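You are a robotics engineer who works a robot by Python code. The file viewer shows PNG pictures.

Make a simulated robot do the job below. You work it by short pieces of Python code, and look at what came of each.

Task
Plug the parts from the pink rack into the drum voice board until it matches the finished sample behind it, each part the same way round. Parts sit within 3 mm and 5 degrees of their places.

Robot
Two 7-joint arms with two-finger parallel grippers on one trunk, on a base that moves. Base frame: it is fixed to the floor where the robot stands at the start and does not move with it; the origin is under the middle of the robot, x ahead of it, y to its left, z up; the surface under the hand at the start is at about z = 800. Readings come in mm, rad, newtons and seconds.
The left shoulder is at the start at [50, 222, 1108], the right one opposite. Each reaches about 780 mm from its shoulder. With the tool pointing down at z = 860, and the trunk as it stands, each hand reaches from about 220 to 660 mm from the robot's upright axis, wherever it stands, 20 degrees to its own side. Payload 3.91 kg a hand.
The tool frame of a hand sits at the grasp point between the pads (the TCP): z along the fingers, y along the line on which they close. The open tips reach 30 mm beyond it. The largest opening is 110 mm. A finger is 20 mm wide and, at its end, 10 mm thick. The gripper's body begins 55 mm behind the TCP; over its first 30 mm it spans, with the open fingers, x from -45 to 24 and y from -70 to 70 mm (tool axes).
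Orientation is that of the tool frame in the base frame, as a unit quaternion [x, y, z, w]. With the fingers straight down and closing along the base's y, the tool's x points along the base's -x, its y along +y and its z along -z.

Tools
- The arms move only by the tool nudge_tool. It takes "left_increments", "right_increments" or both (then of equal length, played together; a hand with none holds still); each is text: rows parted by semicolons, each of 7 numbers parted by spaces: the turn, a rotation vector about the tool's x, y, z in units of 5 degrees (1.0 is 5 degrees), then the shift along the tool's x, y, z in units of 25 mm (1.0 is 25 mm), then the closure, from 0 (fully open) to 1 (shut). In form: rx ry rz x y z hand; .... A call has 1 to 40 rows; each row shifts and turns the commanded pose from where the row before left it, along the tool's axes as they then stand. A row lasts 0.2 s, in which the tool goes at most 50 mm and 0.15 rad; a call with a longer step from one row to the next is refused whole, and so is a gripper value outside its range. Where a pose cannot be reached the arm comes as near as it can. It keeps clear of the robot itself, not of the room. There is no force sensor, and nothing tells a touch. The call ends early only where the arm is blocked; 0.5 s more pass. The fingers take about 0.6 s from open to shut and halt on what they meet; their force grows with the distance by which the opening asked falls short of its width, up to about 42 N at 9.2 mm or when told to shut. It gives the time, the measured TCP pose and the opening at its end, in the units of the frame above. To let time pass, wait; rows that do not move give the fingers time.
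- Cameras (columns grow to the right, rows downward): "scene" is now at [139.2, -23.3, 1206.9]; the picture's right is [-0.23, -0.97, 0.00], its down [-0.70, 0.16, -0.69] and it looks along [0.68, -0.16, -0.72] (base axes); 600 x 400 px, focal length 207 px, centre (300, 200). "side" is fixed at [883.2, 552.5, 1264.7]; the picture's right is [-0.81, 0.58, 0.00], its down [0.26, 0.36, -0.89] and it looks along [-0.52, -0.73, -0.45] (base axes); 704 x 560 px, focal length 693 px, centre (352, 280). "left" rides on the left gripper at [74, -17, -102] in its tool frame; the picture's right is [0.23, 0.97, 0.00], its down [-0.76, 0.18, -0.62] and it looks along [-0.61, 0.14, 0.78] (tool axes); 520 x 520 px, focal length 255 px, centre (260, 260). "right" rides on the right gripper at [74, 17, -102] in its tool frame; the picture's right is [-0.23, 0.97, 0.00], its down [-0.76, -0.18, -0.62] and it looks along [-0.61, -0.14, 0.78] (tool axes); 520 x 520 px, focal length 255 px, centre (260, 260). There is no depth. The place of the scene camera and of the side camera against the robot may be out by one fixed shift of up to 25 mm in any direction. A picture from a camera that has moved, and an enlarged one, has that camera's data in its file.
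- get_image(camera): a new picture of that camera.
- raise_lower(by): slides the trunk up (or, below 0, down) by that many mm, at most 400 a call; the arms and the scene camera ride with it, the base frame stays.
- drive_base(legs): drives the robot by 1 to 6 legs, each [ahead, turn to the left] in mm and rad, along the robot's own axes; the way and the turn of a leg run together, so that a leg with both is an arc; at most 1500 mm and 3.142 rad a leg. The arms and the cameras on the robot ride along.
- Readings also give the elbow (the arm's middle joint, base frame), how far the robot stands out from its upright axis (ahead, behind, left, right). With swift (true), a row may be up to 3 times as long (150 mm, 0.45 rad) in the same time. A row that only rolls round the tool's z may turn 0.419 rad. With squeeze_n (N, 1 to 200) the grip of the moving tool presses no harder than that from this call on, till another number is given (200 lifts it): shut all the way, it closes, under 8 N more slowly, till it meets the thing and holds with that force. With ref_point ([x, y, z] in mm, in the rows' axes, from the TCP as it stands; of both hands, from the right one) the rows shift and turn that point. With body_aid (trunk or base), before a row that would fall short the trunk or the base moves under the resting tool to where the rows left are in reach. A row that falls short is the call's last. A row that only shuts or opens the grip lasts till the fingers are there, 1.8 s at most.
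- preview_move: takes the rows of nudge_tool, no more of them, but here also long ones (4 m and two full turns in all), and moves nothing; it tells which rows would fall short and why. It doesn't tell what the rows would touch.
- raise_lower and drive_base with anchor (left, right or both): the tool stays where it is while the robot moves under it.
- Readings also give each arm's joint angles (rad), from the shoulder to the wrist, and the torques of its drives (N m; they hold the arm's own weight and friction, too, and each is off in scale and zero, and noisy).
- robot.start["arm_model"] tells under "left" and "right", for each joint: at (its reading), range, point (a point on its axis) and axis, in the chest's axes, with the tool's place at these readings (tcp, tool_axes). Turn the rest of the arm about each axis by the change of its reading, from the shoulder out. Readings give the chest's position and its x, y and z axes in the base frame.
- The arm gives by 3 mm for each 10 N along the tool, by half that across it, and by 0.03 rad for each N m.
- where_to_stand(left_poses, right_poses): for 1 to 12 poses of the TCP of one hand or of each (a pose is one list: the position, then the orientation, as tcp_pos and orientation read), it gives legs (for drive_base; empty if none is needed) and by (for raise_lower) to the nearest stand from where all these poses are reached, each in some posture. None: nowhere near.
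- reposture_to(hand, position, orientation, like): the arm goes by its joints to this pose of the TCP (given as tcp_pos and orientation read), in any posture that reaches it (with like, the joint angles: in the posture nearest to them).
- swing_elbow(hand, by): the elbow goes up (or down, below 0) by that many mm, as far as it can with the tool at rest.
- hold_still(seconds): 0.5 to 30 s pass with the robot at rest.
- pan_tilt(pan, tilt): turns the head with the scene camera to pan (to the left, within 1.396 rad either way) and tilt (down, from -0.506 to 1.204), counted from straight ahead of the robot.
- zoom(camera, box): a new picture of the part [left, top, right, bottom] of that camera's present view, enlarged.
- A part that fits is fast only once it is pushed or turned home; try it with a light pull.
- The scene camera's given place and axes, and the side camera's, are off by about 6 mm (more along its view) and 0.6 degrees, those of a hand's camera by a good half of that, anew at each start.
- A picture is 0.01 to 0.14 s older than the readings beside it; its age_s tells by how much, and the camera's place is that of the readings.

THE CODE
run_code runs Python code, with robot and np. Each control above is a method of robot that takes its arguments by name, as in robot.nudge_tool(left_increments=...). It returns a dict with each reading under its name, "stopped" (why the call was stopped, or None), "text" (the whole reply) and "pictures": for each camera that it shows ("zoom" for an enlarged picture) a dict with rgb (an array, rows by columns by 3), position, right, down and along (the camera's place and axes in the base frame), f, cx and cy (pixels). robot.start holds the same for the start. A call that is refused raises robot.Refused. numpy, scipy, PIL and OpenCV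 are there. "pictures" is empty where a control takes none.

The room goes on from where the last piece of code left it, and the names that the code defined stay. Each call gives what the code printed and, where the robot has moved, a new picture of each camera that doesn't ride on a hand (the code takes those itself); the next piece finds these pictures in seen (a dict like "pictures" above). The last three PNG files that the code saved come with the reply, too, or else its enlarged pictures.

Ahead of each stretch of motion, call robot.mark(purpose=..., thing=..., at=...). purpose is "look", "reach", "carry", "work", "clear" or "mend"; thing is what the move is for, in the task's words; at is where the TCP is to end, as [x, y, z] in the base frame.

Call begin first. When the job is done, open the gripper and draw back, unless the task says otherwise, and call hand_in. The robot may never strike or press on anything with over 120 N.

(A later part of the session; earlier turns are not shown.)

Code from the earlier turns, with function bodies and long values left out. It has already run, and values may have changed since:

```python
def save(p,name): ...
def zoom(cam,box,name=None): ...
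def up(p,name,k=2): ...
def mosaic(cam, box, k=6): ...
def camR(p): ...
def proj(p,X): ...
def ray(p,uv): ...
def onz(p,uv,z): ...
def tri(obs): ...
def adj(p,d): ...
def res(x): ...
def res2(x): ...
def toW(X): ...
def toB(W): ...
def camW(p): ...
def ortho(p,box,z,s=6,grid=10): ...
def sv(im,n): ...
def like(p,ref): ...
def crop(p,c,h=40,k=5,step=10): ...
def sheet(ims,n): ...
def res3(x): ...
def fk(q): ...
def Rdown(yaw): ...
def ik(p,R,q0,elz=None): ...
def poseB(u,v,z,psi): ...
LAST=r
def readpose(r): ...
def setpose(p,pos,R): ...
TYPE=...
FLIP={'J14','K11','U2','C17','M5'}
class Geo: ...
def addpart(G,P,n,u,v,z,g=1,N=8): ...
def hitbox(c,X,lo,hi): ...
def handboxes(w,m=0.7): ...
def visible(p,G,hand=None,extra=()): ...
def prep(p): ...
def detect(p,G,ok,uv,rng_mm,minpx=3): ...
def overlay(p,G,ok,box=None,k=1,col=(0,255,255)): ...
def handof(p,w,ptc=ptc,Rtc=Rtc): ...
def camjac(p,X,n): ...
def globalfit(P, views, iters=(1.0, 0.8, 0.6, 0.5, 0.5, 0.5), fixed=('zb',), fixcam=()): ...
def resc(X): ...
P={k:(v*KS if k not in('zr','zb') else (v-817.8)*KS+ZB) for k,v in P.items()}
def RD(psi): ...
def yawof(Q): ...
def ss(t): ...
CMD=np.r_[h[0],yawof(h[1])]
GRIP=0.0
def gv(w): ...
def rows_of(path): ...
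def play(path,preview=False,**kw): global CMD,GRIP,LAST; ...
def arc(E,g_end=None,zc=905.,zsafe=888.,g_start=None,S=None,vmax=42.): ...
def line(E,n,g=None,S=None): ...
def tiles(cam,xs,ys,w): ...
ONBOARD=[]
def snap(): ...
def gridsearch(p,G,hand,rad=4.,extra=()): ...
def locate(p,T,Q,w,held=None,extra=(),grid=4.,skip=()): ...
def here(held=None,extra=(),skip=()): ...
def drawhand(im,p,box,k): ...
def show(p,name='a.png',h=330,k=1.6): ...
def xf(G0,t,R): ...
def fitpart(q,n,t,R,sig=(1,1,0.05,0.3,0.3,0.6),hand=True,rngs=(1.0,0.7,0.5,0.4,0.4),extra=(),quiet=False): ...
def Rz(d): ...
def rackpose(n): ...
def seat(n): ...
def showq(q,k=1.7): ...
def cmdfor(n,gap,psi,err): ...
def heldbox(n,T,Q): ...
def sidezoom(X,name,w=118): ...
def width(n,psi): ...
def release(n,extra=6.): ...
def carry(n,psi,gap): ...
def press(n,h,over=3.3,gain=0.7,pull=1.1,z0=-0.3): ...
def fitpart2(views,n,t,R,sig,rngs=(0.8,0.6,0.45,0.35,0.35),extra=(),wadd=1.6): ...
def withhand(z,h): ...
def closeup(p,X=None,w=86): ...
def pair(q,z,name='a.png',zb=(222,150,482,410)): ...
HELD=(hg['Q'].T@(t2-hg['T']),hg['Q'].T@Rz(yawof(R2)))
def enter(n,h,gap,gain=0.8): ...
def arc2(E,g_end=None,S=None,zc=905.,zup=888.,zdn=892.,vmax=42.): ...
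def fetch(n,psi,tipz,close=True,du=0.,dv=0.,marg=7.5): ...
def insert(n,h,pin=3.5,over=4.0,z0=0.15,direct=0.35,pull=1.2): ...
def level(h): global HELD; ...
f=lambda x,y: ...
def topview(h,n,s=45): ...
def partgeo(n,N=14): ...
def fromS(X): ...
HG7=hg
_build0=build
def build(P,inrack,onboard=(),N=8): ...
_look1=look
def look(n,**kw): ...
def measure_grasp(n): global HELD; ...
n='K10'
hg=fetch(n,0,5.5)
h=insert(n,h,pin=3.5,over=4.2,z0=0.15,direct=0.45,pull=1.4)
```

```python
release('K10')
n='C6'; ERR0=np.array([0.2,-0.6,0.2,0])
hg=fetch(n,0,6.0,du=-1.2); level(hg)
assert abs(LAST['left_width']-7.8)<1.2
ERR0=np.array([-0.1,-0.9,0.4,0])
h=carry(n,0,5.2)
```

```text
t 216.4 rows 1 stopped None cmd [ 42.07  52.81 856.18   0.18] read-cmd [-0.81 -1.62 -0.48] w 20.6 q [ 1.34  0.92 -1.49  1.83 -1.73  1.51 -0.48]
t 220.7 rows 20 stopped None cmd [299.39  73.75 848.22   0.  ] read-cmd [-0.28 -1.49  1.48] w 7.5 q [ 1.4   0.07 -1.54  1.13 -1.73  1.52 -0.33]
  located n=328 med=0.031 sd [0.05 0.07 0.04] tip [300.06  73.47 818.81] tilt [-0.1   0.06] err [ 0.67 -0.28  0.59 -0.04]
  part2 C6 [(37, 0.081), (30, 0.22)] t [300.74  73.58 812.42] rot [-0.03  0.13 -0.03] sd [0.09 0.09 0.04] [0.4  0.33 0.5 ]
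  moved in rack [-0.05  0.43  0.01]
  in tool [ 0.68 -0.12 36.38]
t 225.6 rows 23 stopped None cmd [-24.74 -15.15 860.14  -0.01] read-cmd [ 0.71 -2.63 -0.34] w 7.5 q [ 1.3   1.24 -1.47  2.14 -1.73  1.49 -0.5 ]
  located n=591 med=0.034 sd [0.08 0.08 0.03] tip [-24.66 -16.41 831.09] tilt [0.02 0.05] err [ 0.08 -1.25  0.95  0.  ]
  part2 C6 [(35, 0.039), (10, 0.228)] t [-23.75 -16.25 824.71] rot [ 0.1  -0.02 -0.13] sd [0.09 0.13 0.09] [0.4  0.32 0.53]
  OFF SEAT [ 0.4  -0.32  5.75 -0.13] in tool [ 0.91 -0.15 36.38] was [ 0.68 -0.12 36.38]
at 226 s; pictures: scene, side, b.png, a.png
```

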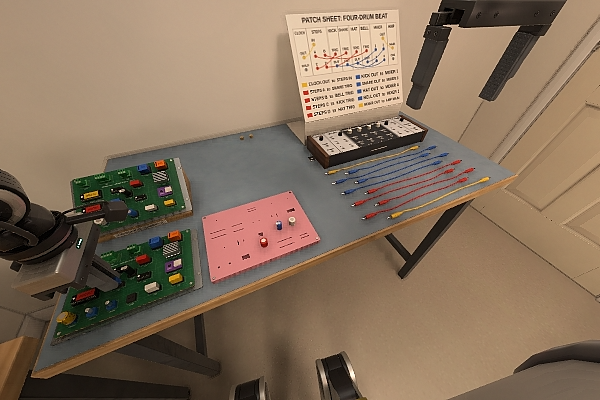

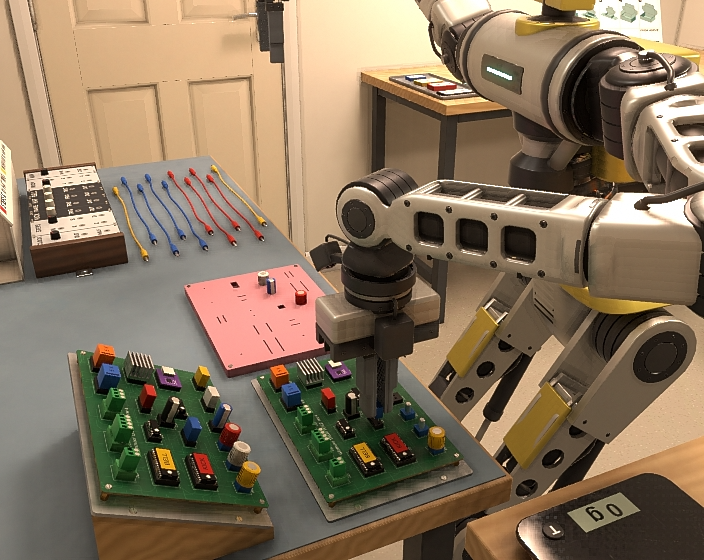

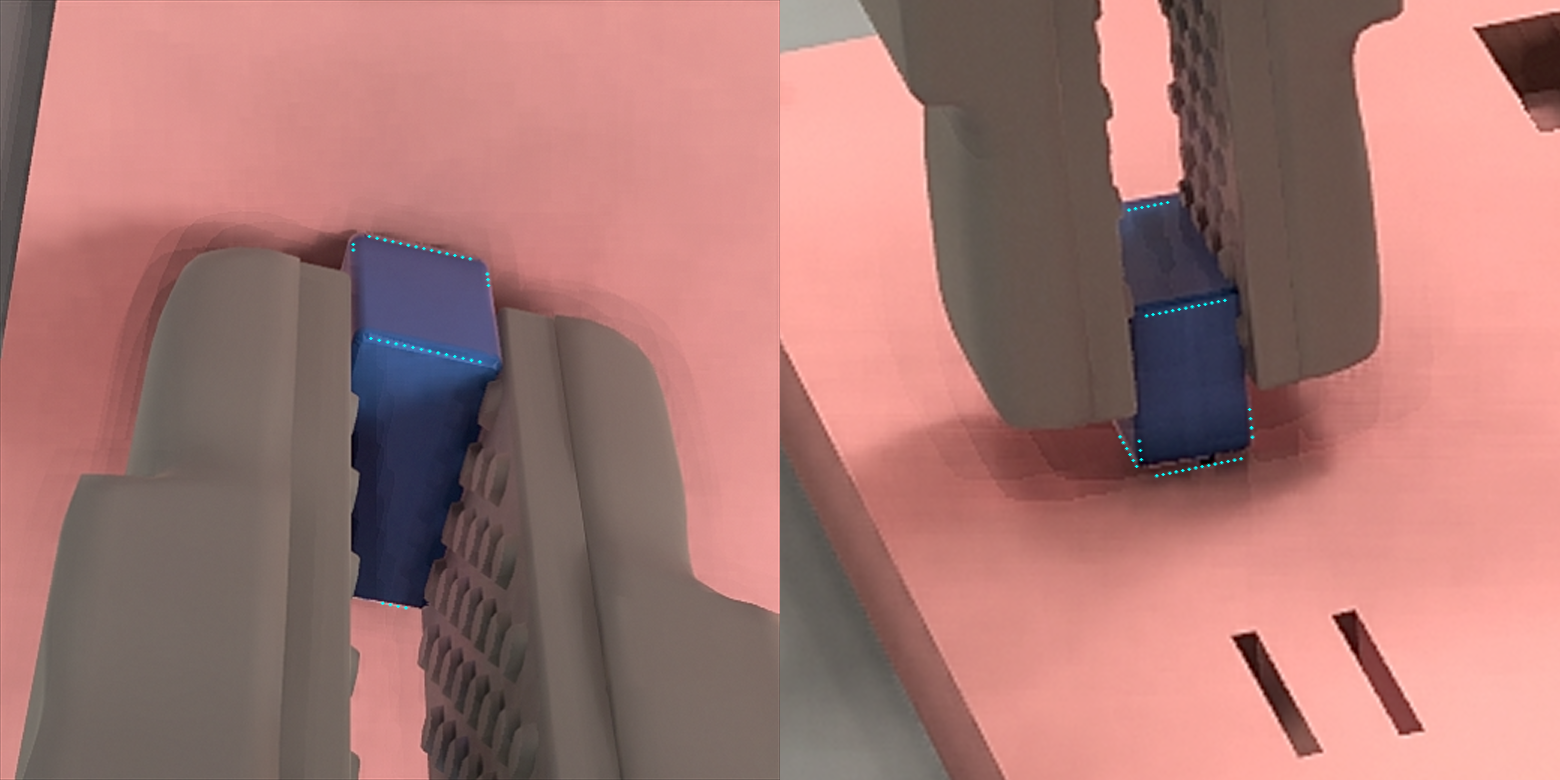

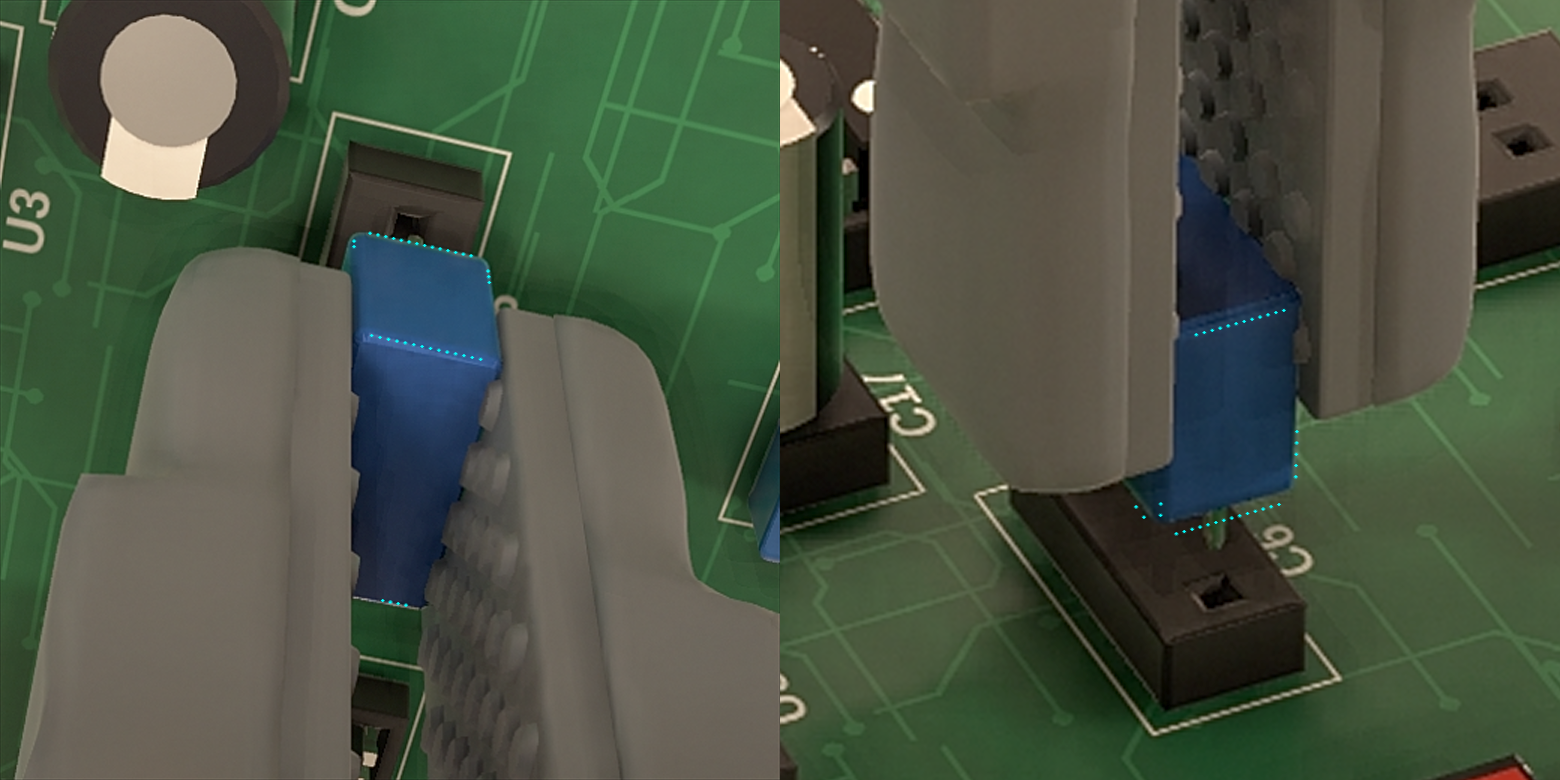

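```python
q,z=h['q'],h['z']
t2,R2=fitpart2([q,z],n,h['t']+[0.3,0,0.6],h['R'],sig=(.6,.15,.6,.3,.3,.5)); print(t2-seat(n))
for X in (t2+[-7.5,0,-3.7],):
    uv=proj(z,X)[0]; print('expected pin tip',(uv[0]-222)*3+780,(uv[1]-150)*3,'seen 1216 549')
X=tri([(dict(z,position=z['position']+[7.5,0,0]),f(1216,549)),(dict(q,position=q['position']-[7.5,0,0]),(415/1.5,239/1.5))]); print('by pins',X-seat(n))
pair(q,z)
```

```text
part2 C6 [(35, 0.034), (27, 0.045)] t [-23.45 -16.23 825.37] rot [ 0.1   0.01 -0.13] sd [0.07 0.1  0.08] [0.3  0.26 0.44]
[ 0.71 -0.3   6.41]
expected pin tip 1214.4220681009174 545.5868443097462 seen 1216 549
by pins [ 0.57 -0.33  2.55]
at 226 s; pictures: a.png
```

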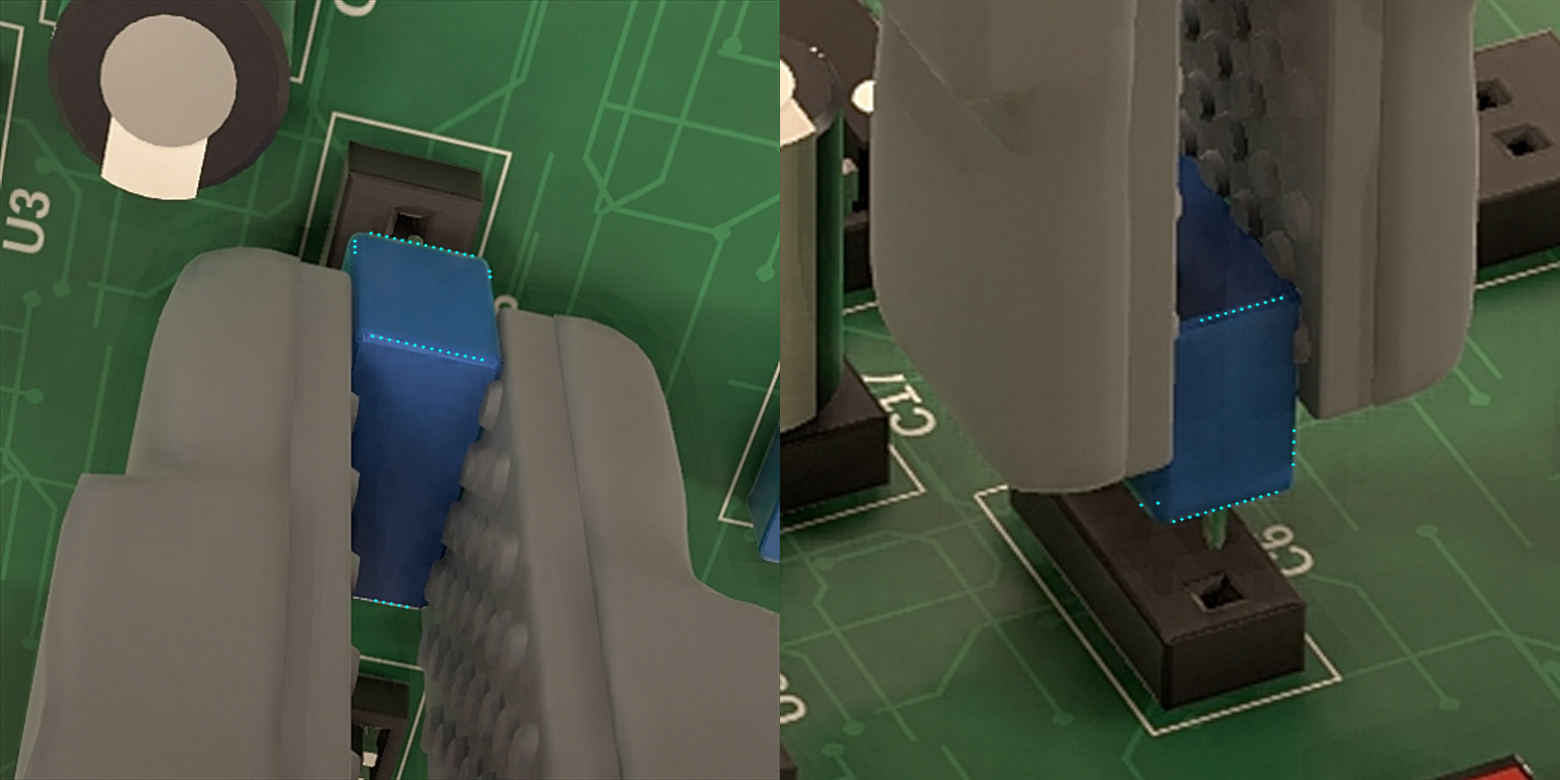

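```python
t2=t2+[-0.1,0,-0.15]; HELD=(h['Q'].T@(t2-h['T']),h['Q'].T@R2)
h['off']=np.array([0.55,-0.2,t2[2]-seat(n)[2],-0.05])
h=enter(n,h,2.1,gain=1.0)
if h['off'][2]<3.2 and np.abs(h['off'][:2]).max()<0.7: h=press(n,h,over=3.8,gain=0.5,pull=1.3,z0=0.15)
```

```text
t 226.6 rows 4 stopped None cmd [-25.29 -14.95 855.98   0.04] read-cmd [ 0.48 -2.08  1.12] w 7.5 q [ 1.29  1.24 -1.48  2.13 -1.74  1.48 -0.5 ]
  located n=584 med=0.035 sd [0.08 0.08 0.03] tip [-24.5  -16.37 828.1 ] tilt [0.04 0.05] err [ 0.79 -1.42  2.12 -0.03]
  part2 C6 [(36, 0.048), (26, 0.07)] t [-23.3  -16.17 822.29] rot [ 0.12  0.02 -0.09] sd [0.08 0.1  0.07] [0.39 0.32 0.48]
  OFF SEAT [ 0.86 -0.24  3.33 -0.09] in tool [ 1.2  -0.2  35.81] was [ 1.12 -0.17 35.87]
at 227 s; pictures: scene, side, a.png
```

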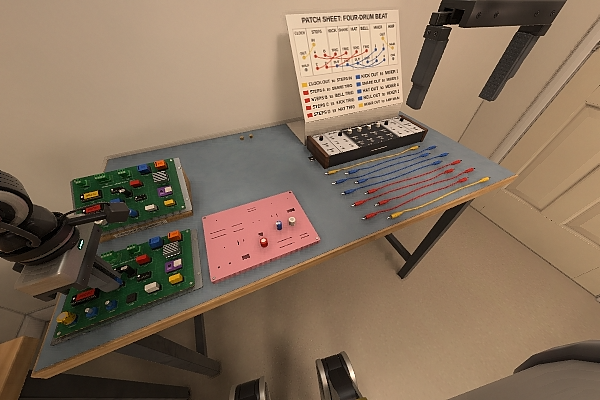

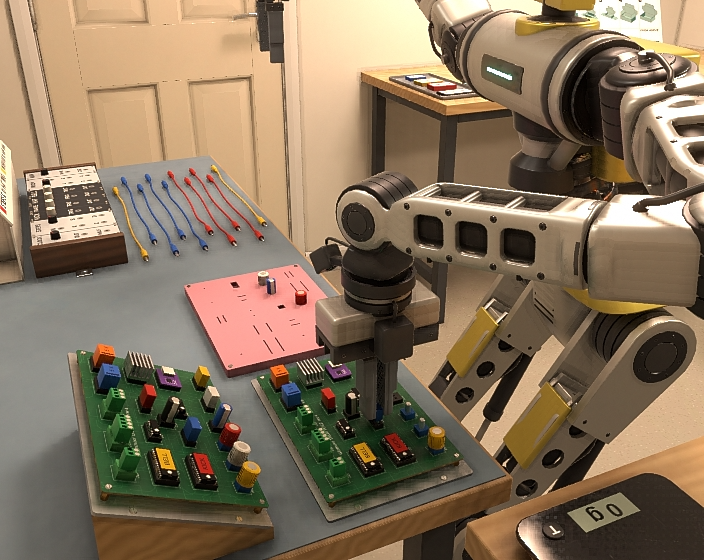

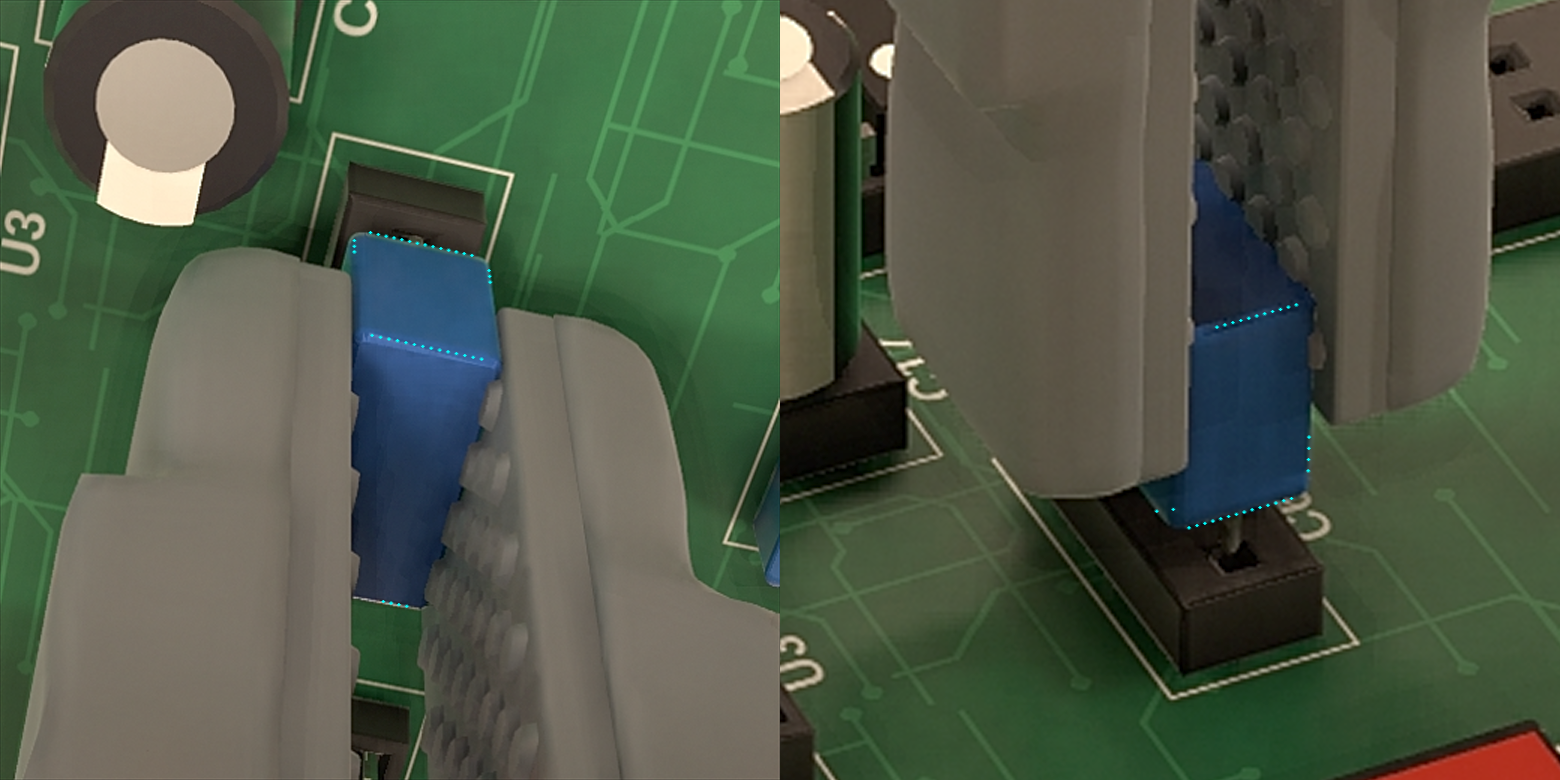

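```python
E=CMD+[-0.55,0.12,0.6,0]
play([[*E,GRIP],[*E,GRIP],[*(E+[0,0,-0.8,0]),GRIP]]); h=look(n)
if h['off'][2]<3.0 and np.abs(h['off'][:2]).max()<0.7: h=press(n,h,over=4.0,gain=0.5,pull=1.3,z0=0.2)
```

```text
t 227.5 rows 3 stopped None cmd [-25.84 -14.83 855.78   0.04] read-cmd [ 0.82 -2.65 -0.28] w 7.5 q [ 1.29  1.24 -1.48  2.13 -1.74  1.48 -0.5 ]
  located n=582 med=0.036 sd [0.08 0.08 0.03] tip [-25.42 -16.   827.03] tilt [0.04 0.05] err [ 0.41 -1.17  1.24 -0.03]
  part2 C6 [(35, 0.058), (19, 0.049)] t [-24.25 -15.81 821.18] rot [ 0.1   0.02 -0.14] sd [0.08 0.12 0.07] [0.4  0.3  0.52]
  OFF SEAT [-0.1   0.12  2.22 -0.14] in tool [ 1.18 -0.19 35.84] was [ 1.12 -0.17 35.87]
t 229.5 rows 9 stopped None cmd [-25.79 -14.89 855.06   0.11] read-cmd [-0.02 -3.68 -0.86] w 7.5 q [ 1.29  1.24 -1.48  2.13 -1.74  1.47 -0.5 ]
  located n=574 med=0.034 sd [0.08 0.08 0.03] tip [-25.27 -15.98 824.89] tilt [ 0.08 -0.02] err [ 0.52 -1.08 -0.16 -0.05]
  part2 C6 [(34, 0.052), (22, 0.104)] t [-24.13 -15.79 819.11] rot [ 0.16 -0.03 -0.1 ] sd [0.08 0.11 0.07] [0.39 0.33 0.5 ]
  OFF SEAT [ 0.02  0.14  0.15 -0.1 ] in tool [ 1.13 -0.18 35.79] was [ 1.12 -0.17 35.87]
at 230 s; pictures: scene, side, a.png
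```

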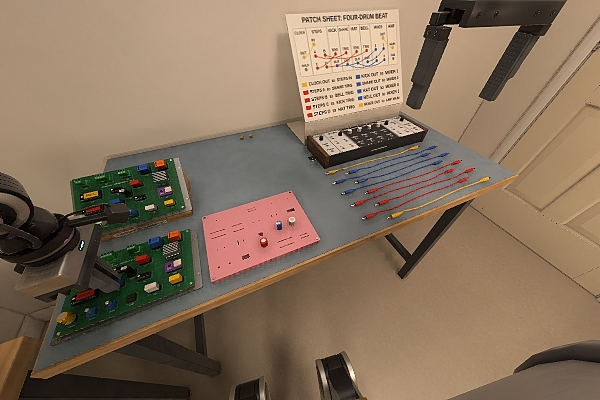

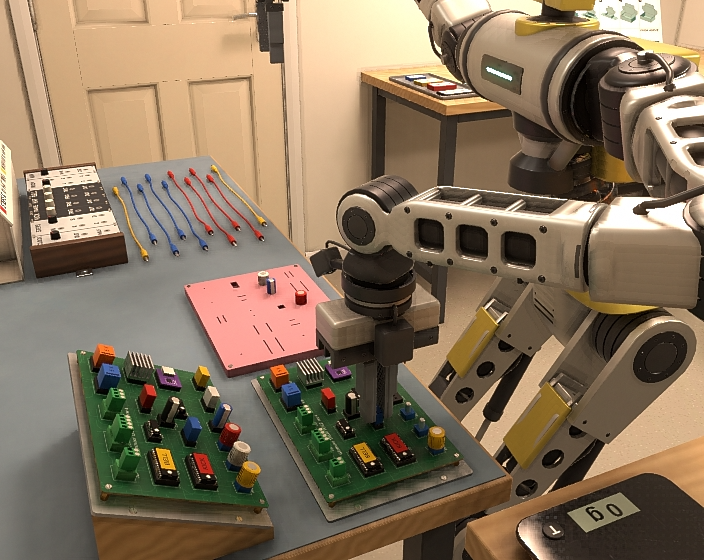

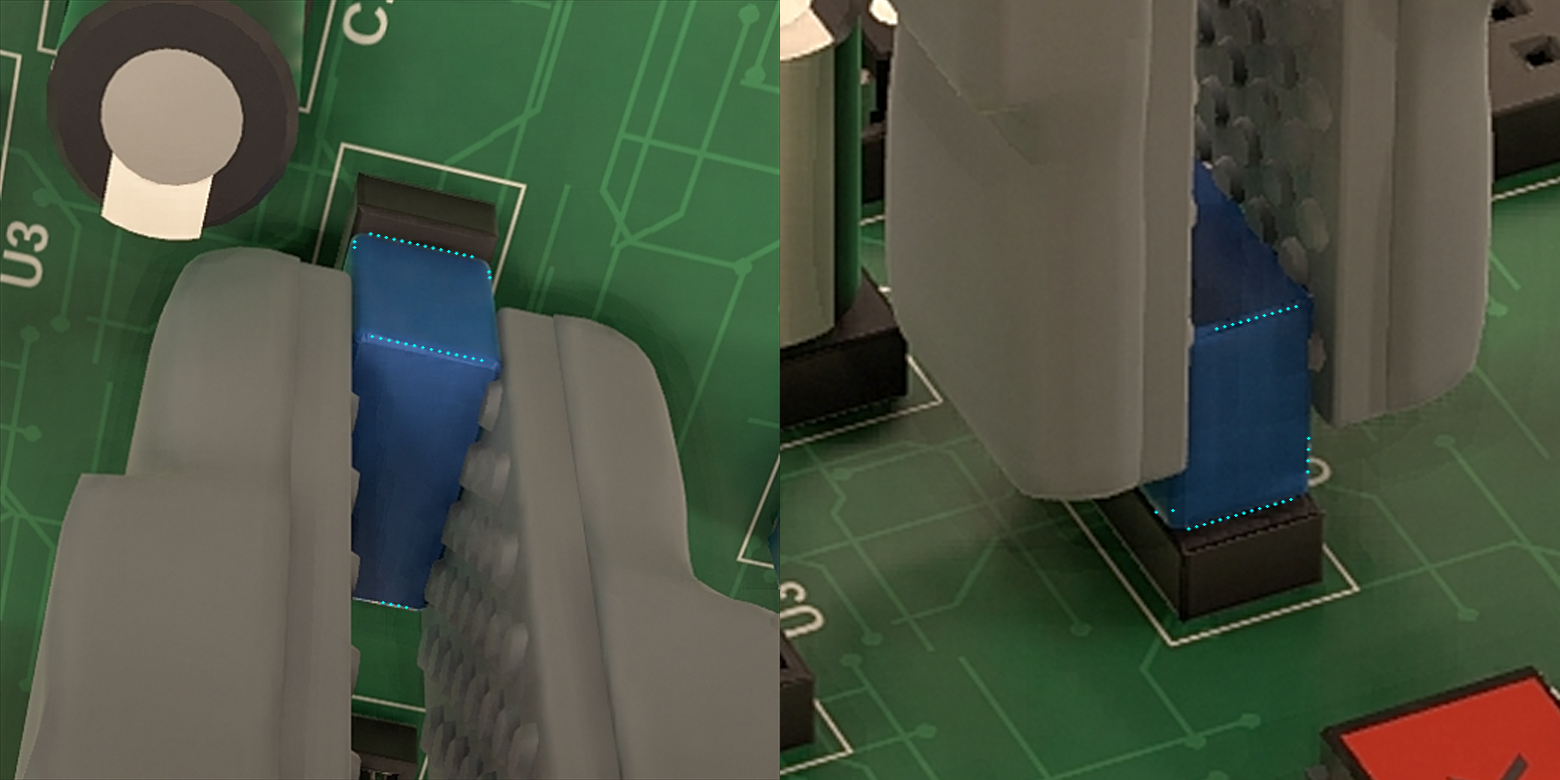

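```python
release('C6')
n='C16'; ERR0=np.array([0.45,-0.75,0.5,0])
hg=fetch(n,0,8.0); im0=topview(hg,n); level(hg)
assert abs(LAST['left_width']-11.4)<1.2
ERR0=np.array([0.25,-1.1,0.8,0])
h=carry(n,0,5.4); sv(np.hstack([im0,topview(h,n)]),'c.png')
```

```text
t 230.1 rows 1 stopped None cmd [-25.79 -14.89 855.06   0.11] read-cmd [ 0.24 -1.99 -0.76] w 14.8 q [ 1.29  1.24 -1.48  2.13 -1.74  1.47 -0.5 ]
t 235.1 rows 23 stopped None cmd [300.33 -10.11 849.92   0.  ] read-cmd [-0.07 -1.43  0.98] w 11.4 q [ 1.38  0.14 -1.55  1.51 -1.76  1.56 -0.02]
  located n=300 med=0.031 sd [0.06 0.07 0.03] tip [300.63 -10.39 821.3 ] tilt [-0.03  0.14] err [ 0.3  -0.28  1.38  0.02]
  part2 C16 [(50, 0.072), (65, 0.104)] t [300.25 -10.38 812.41] rot [ 0.25 -0.27 -0.33] sd [0.11 0.09 0.04] [0.27 0.3  0.52]
  moved in rack [-0.53  0.49 -0.  ]
  in tool [-0.36 -0.02 38.89]
t 239.6 rows 22 stopped None cmd [  1.94 -50.86 862.45   0.35] read-cmd [ 0.77 -1.82  0.05] w 11.4 q [ 1.29  1.22 -1.48  2.27 -1.75  1.5  -0.33]
  located n=510 med=0.028 sd [0.08 0.06 0.04] tip [  2.51 -52.27 833.58] tilt [-0.26  0.02] err [ 0.57 -1.4   1.13  0.18]
  part2 C16 [(52, 0.043), (23, 0.237)] t [  2.14 -52.42 824.68] rot [-0.08 -0.41  0.19] sd [0.11 0.12 0.08] [0.31 0.3  0.57]
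  OFF SEAT [ 0.31 -0.48  5.72  0.19] in tool [-0.37  0.11 38.9 ] was [-0.36 -0.02 38.89]
at 240 s; pictures: scene, side, b.png, a.png, c.png
```

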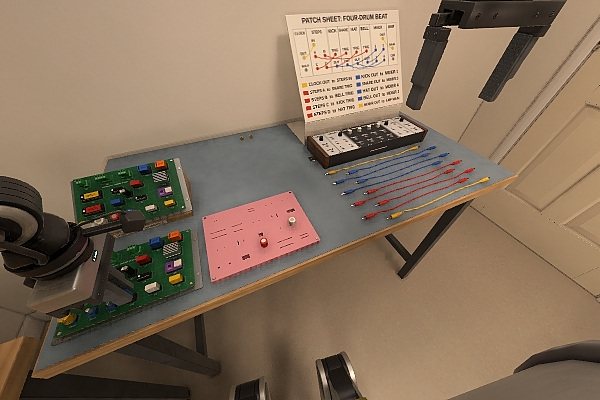

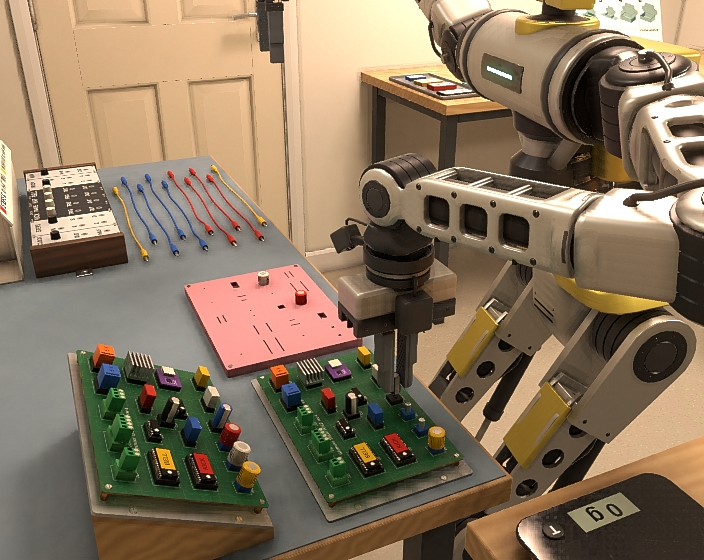

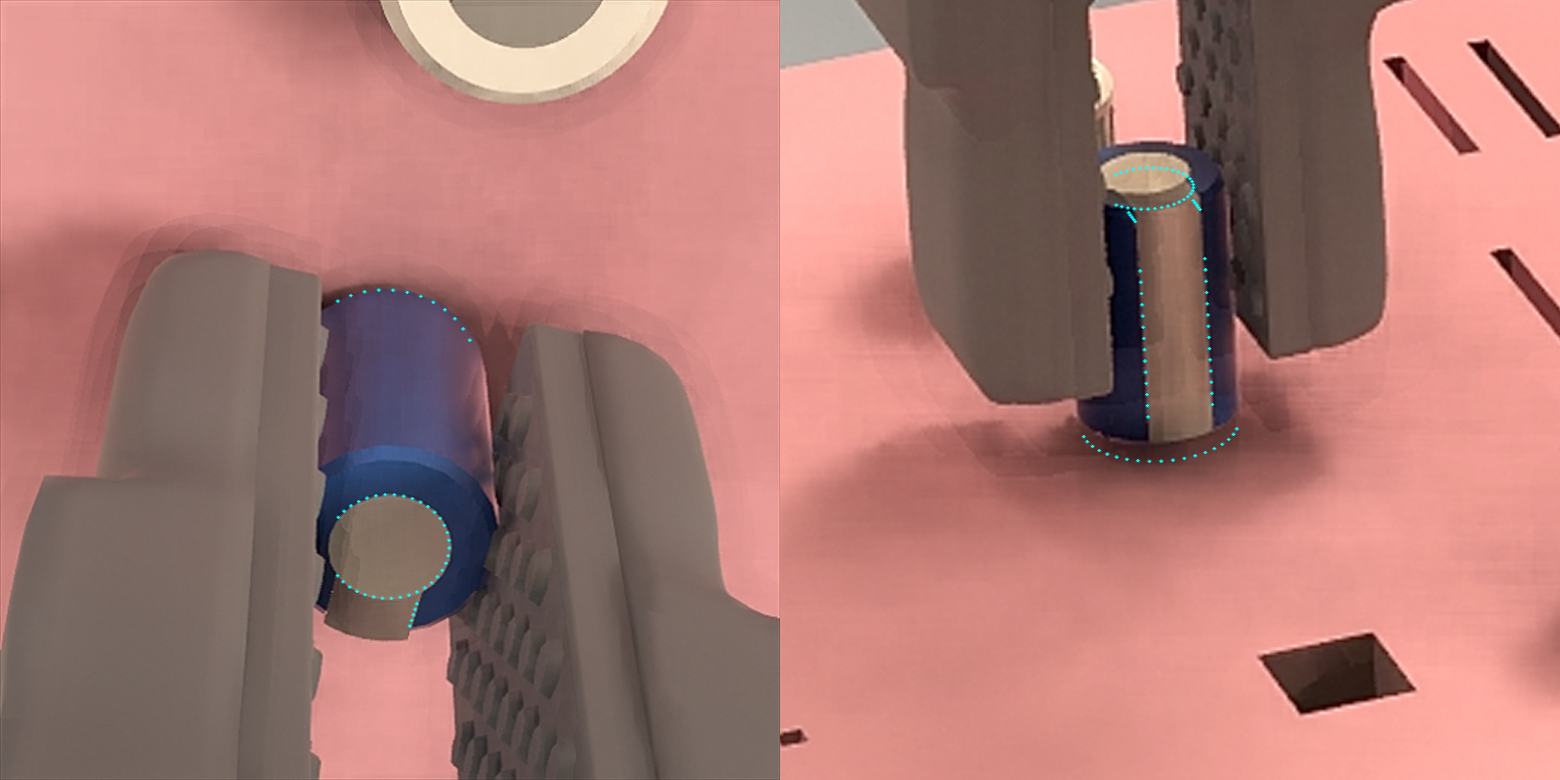

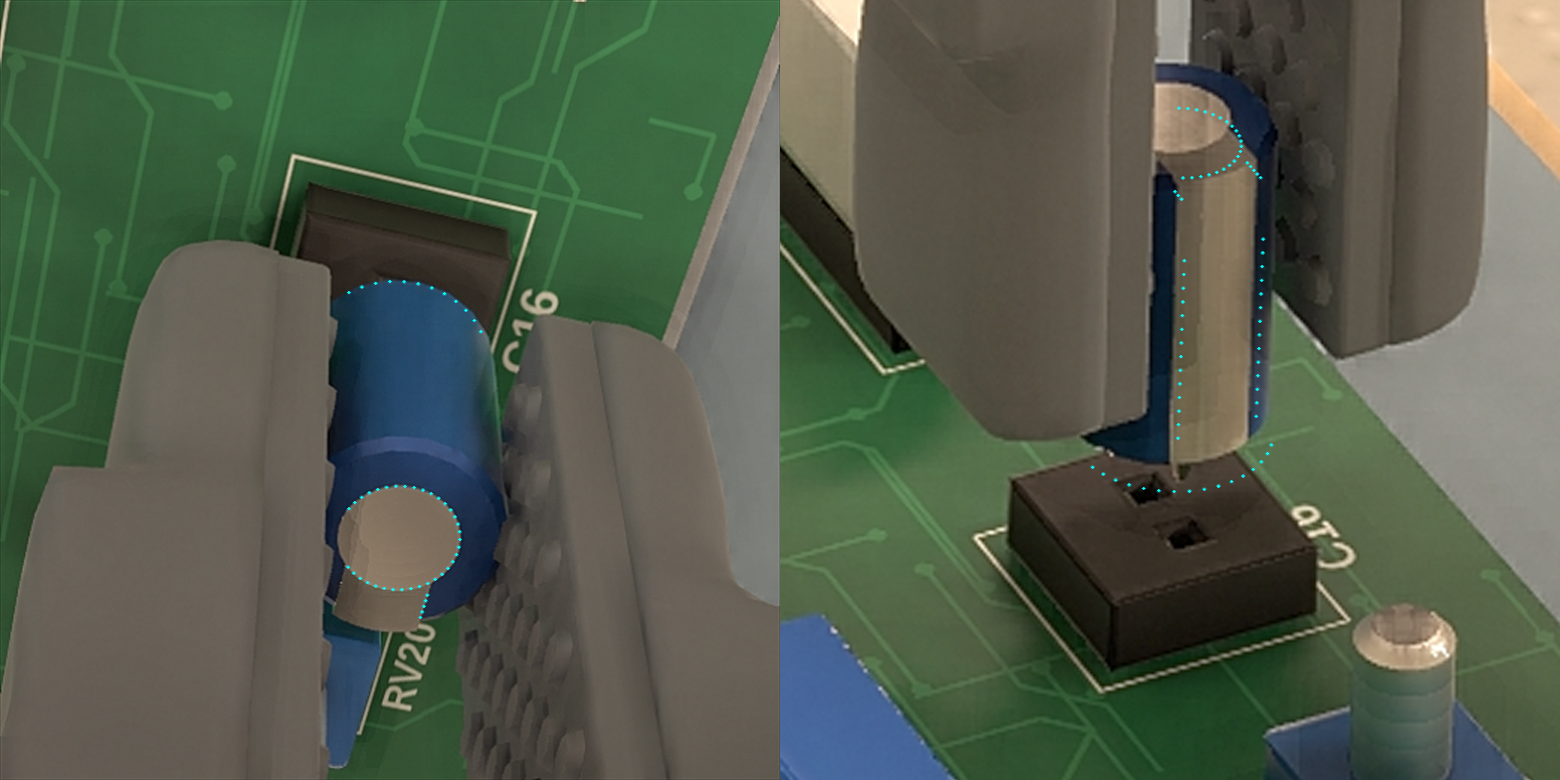

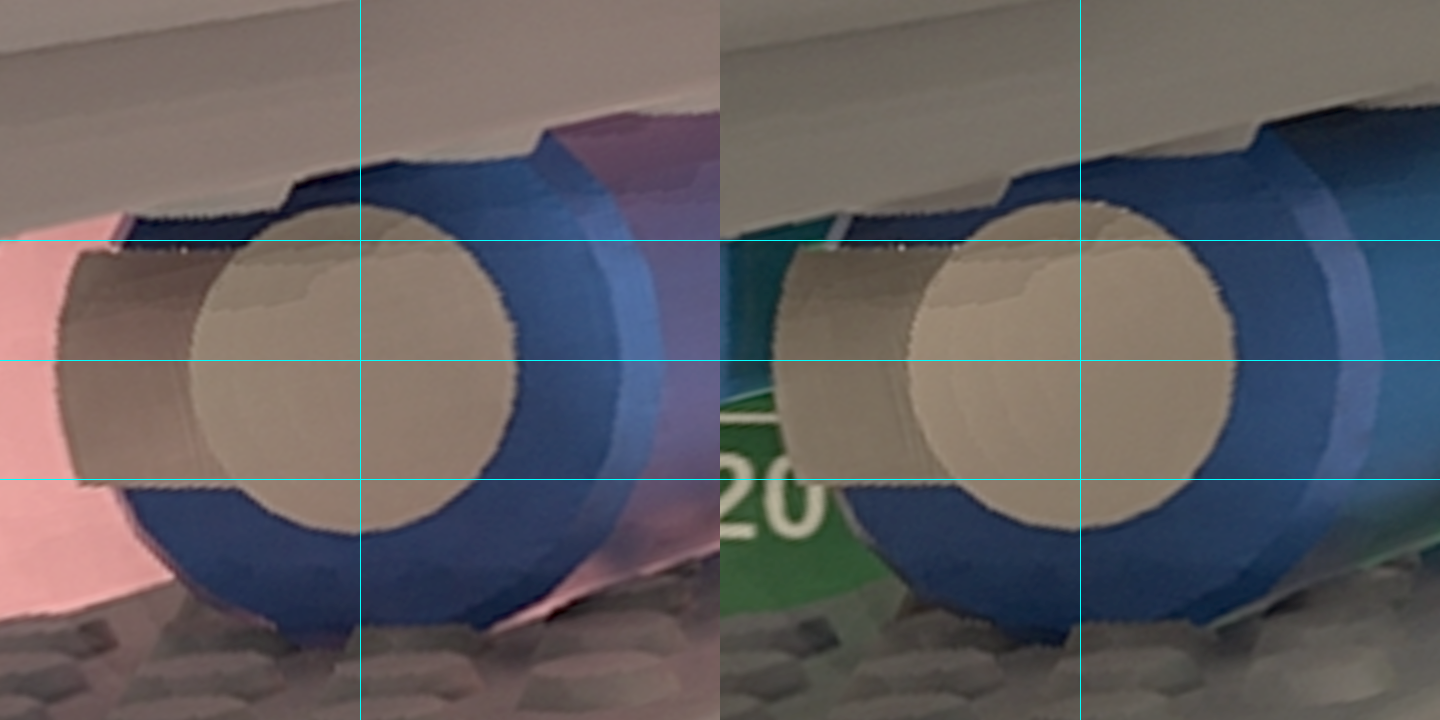

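```python
def refit(n,h,lifts=(0,0.5,1.0,1.5)):
    global HELD
    q,z=h['q'],h['z']; t=h['T']+h['Q']@HELD[0]; R=h['Q']@HELD[1]; d=q['position']-t; d/=d[2]; best=None
    ex=[b for b in h['G'].boxes if b[6][:2]=='p.']
    for l in lifts:
        t2,R2=fitpart2([q,z],n,t+l*d,R,sig=(.5,.15,.5,.3,.3,.5),extra=ex,rngs=(.6,.45,.35,.35))
        idx,e,nn,sc=detect(z,z['G'],z['ok'],proj(z,z['G'].X),.35,2.) if z['ok'].sum()>2 else ([],0,0,1)
        s=(np.abs(((e-proj(z,z['G'].X[idx]))*nn).sum(1))/sc<0.15).sum() if len(idx) else 0
        if best is None or s>best[0]: best=(s,t2,R2)
    s,t2,R2=best; t2,R2=fitpart2([q,z],n,t2,R2,sig=(.5,.15,.5,.3,.3,.5),extra=ex,rngs=(.35,.35))
    print('  refit: inliers',s,'in tool',h['Q'].T@(t2-h['T']),'was',HELD[0]); HELD=(h['Q'].T@(t2-h['T']),h['Q'].T@R2); h['t'],h['R']=t2,R2
    h['off']=np.r_[t2-seat(n),(yawof(R2)+90)%180-90]; return h
h=refit(n,h); print(h['off']); pair(h['q'],h['z'])
uv=proj(h['z'],h['t']+[-2.5,0,-3.5])[0]; print('expected pin tip',(uv[0]-222)*3+780,(uv[1]-150)*3,'seen 1182 481')
```

```text
part2 C16 [(52, 0.048), (43, 0.143)] t [  2.57 -52.25 825.5 ] rot [-0.13 -0.22 -0.07] sd [0.11 0.08 0.15] [0.24 0.25 0.46]
  part2 C16 [(53, 0.015), (66, 0.056)] t [  2.87 -52.25 826.08] rot [-0.29 -0.16  0.27] sd [0.08 0.07 0.07] [0.23 0.23 0.44]
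  part2 C16 [(53, 0.017), (66, 0.061)] t [  2.88 -52.23 826.09] rot [-0.26 -0.17  0.31] sd [0.08 0.08 0.07] [0.23 0.23 0.44]
  part2 C16 [(53, 0.02), (66, 0.064)] t [  2.88 -52.21 826.11] rot [-0.22 -0.17  0.35] sd [0.08 0.08 0.07] [0.23 0.23 0.44]
  part2 C16 [(53, 0.016), (66, 0.052)] t [  2.9  -52.26 826.11] rot [-0.33 -0.23  0.39] sd [0.08 0.07 0.07] [0.22 0.23 0.44]
  refit: inliers 66 in tool [ 0.4  -0.04 37.47] was [-0.36 -0.02 38.89]
[ 1.07 -0.32  7.15  0.39]
expected pin tip 1180.696325012231 474.2187231238368 seen 1182 481
at 240 s; pictures: a.png
```

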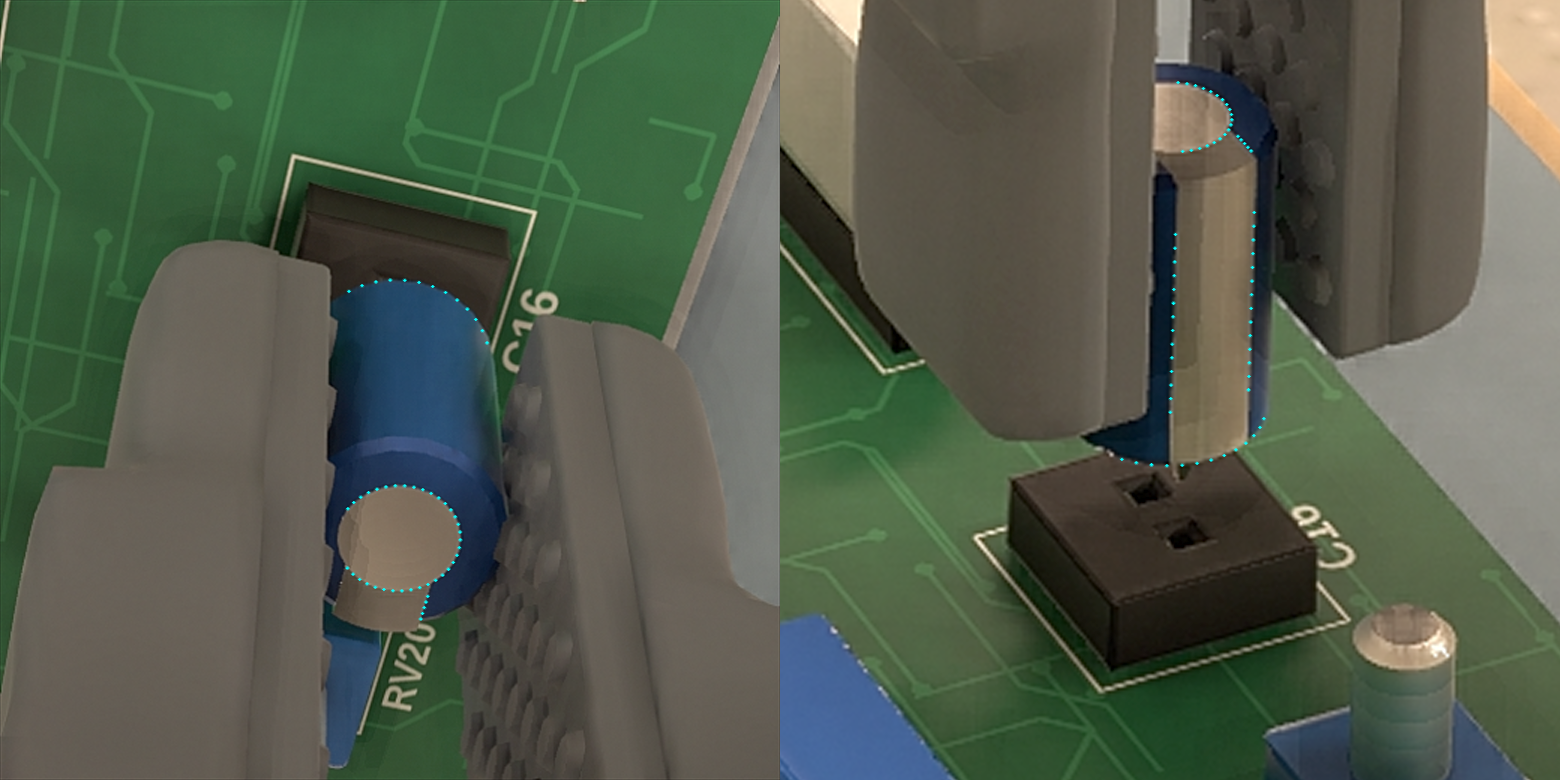

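```python
h['off'][:2]=[0.95,-0.17]; h['off'][3]=0.2
h=enter(n,h,2.3,gain=1.0)
if h['off'][2]<3.2 and np.abs(h['off'][:2]).max()<0.7: h=press(n,h,over=4.0,gain=0.5,pull=1.3,z0=0.05)
```

```text
t 241.0 rows 5 stopped None cmd [  0.99 -50.69 857.6    0.15] read-cmd [ 0.49 -1.95 -0.1 ] w 11.4 q [ 1.28  1.22 -1.49  2.27 -1.76  1.49 -0.33]
  located n=498 med=0.031 sd [0.08 0.07 0.04] tip [  1.47 -52.09 828.56] tilt [-0.27  0.03] err [ 0.48 -1.4   0.96  0.39]
  part2 C16 [(53, 0.037), (65, 0.047)] t [  1.86 -52.23 821.13] rot [-0.51 -0.2   0.73] sd [0.09 0.09 0.06] [0.27 0.26 0.51]
  OFF SEAT [ 0.03 -0.29  2.17  0.73] in tool [ 0.4   0.11 37.43] was [ 0.4  -0.04 37.47]
t 243.0 rows 9 stopped None cmd [  0.97 -50.55 856.78  -0.21] read-cmd [ 0.48 -2.   -0.58] w 11.4 q [ 1.28  1.22 -1.49  2.27 -1.77  1.49 -0.34]
  located n=488 med=0.030 sd [0.08 0.07 0.05] tip [  1.56 -51.85 826.82] tilt [-0.24  0.05] err [ 0.59 -1.3   0.04  0.24]
  part2 C16 [(53, 0.03), (68, 0.041)] t [  1.87 -51.96 819.25] rot [-0.48 -0.26  0.1 ] sd [0.09 0.09 0.06] [0.27 0.26 0.5 ]
  OFF SEAT [ 0.04 -0.01  0.29  0.11] in tool [ 0.32  0.08 37.56] was [ 0.4  -0.04 37.47]
at 243 s; pictures: scene, side, a.png
```

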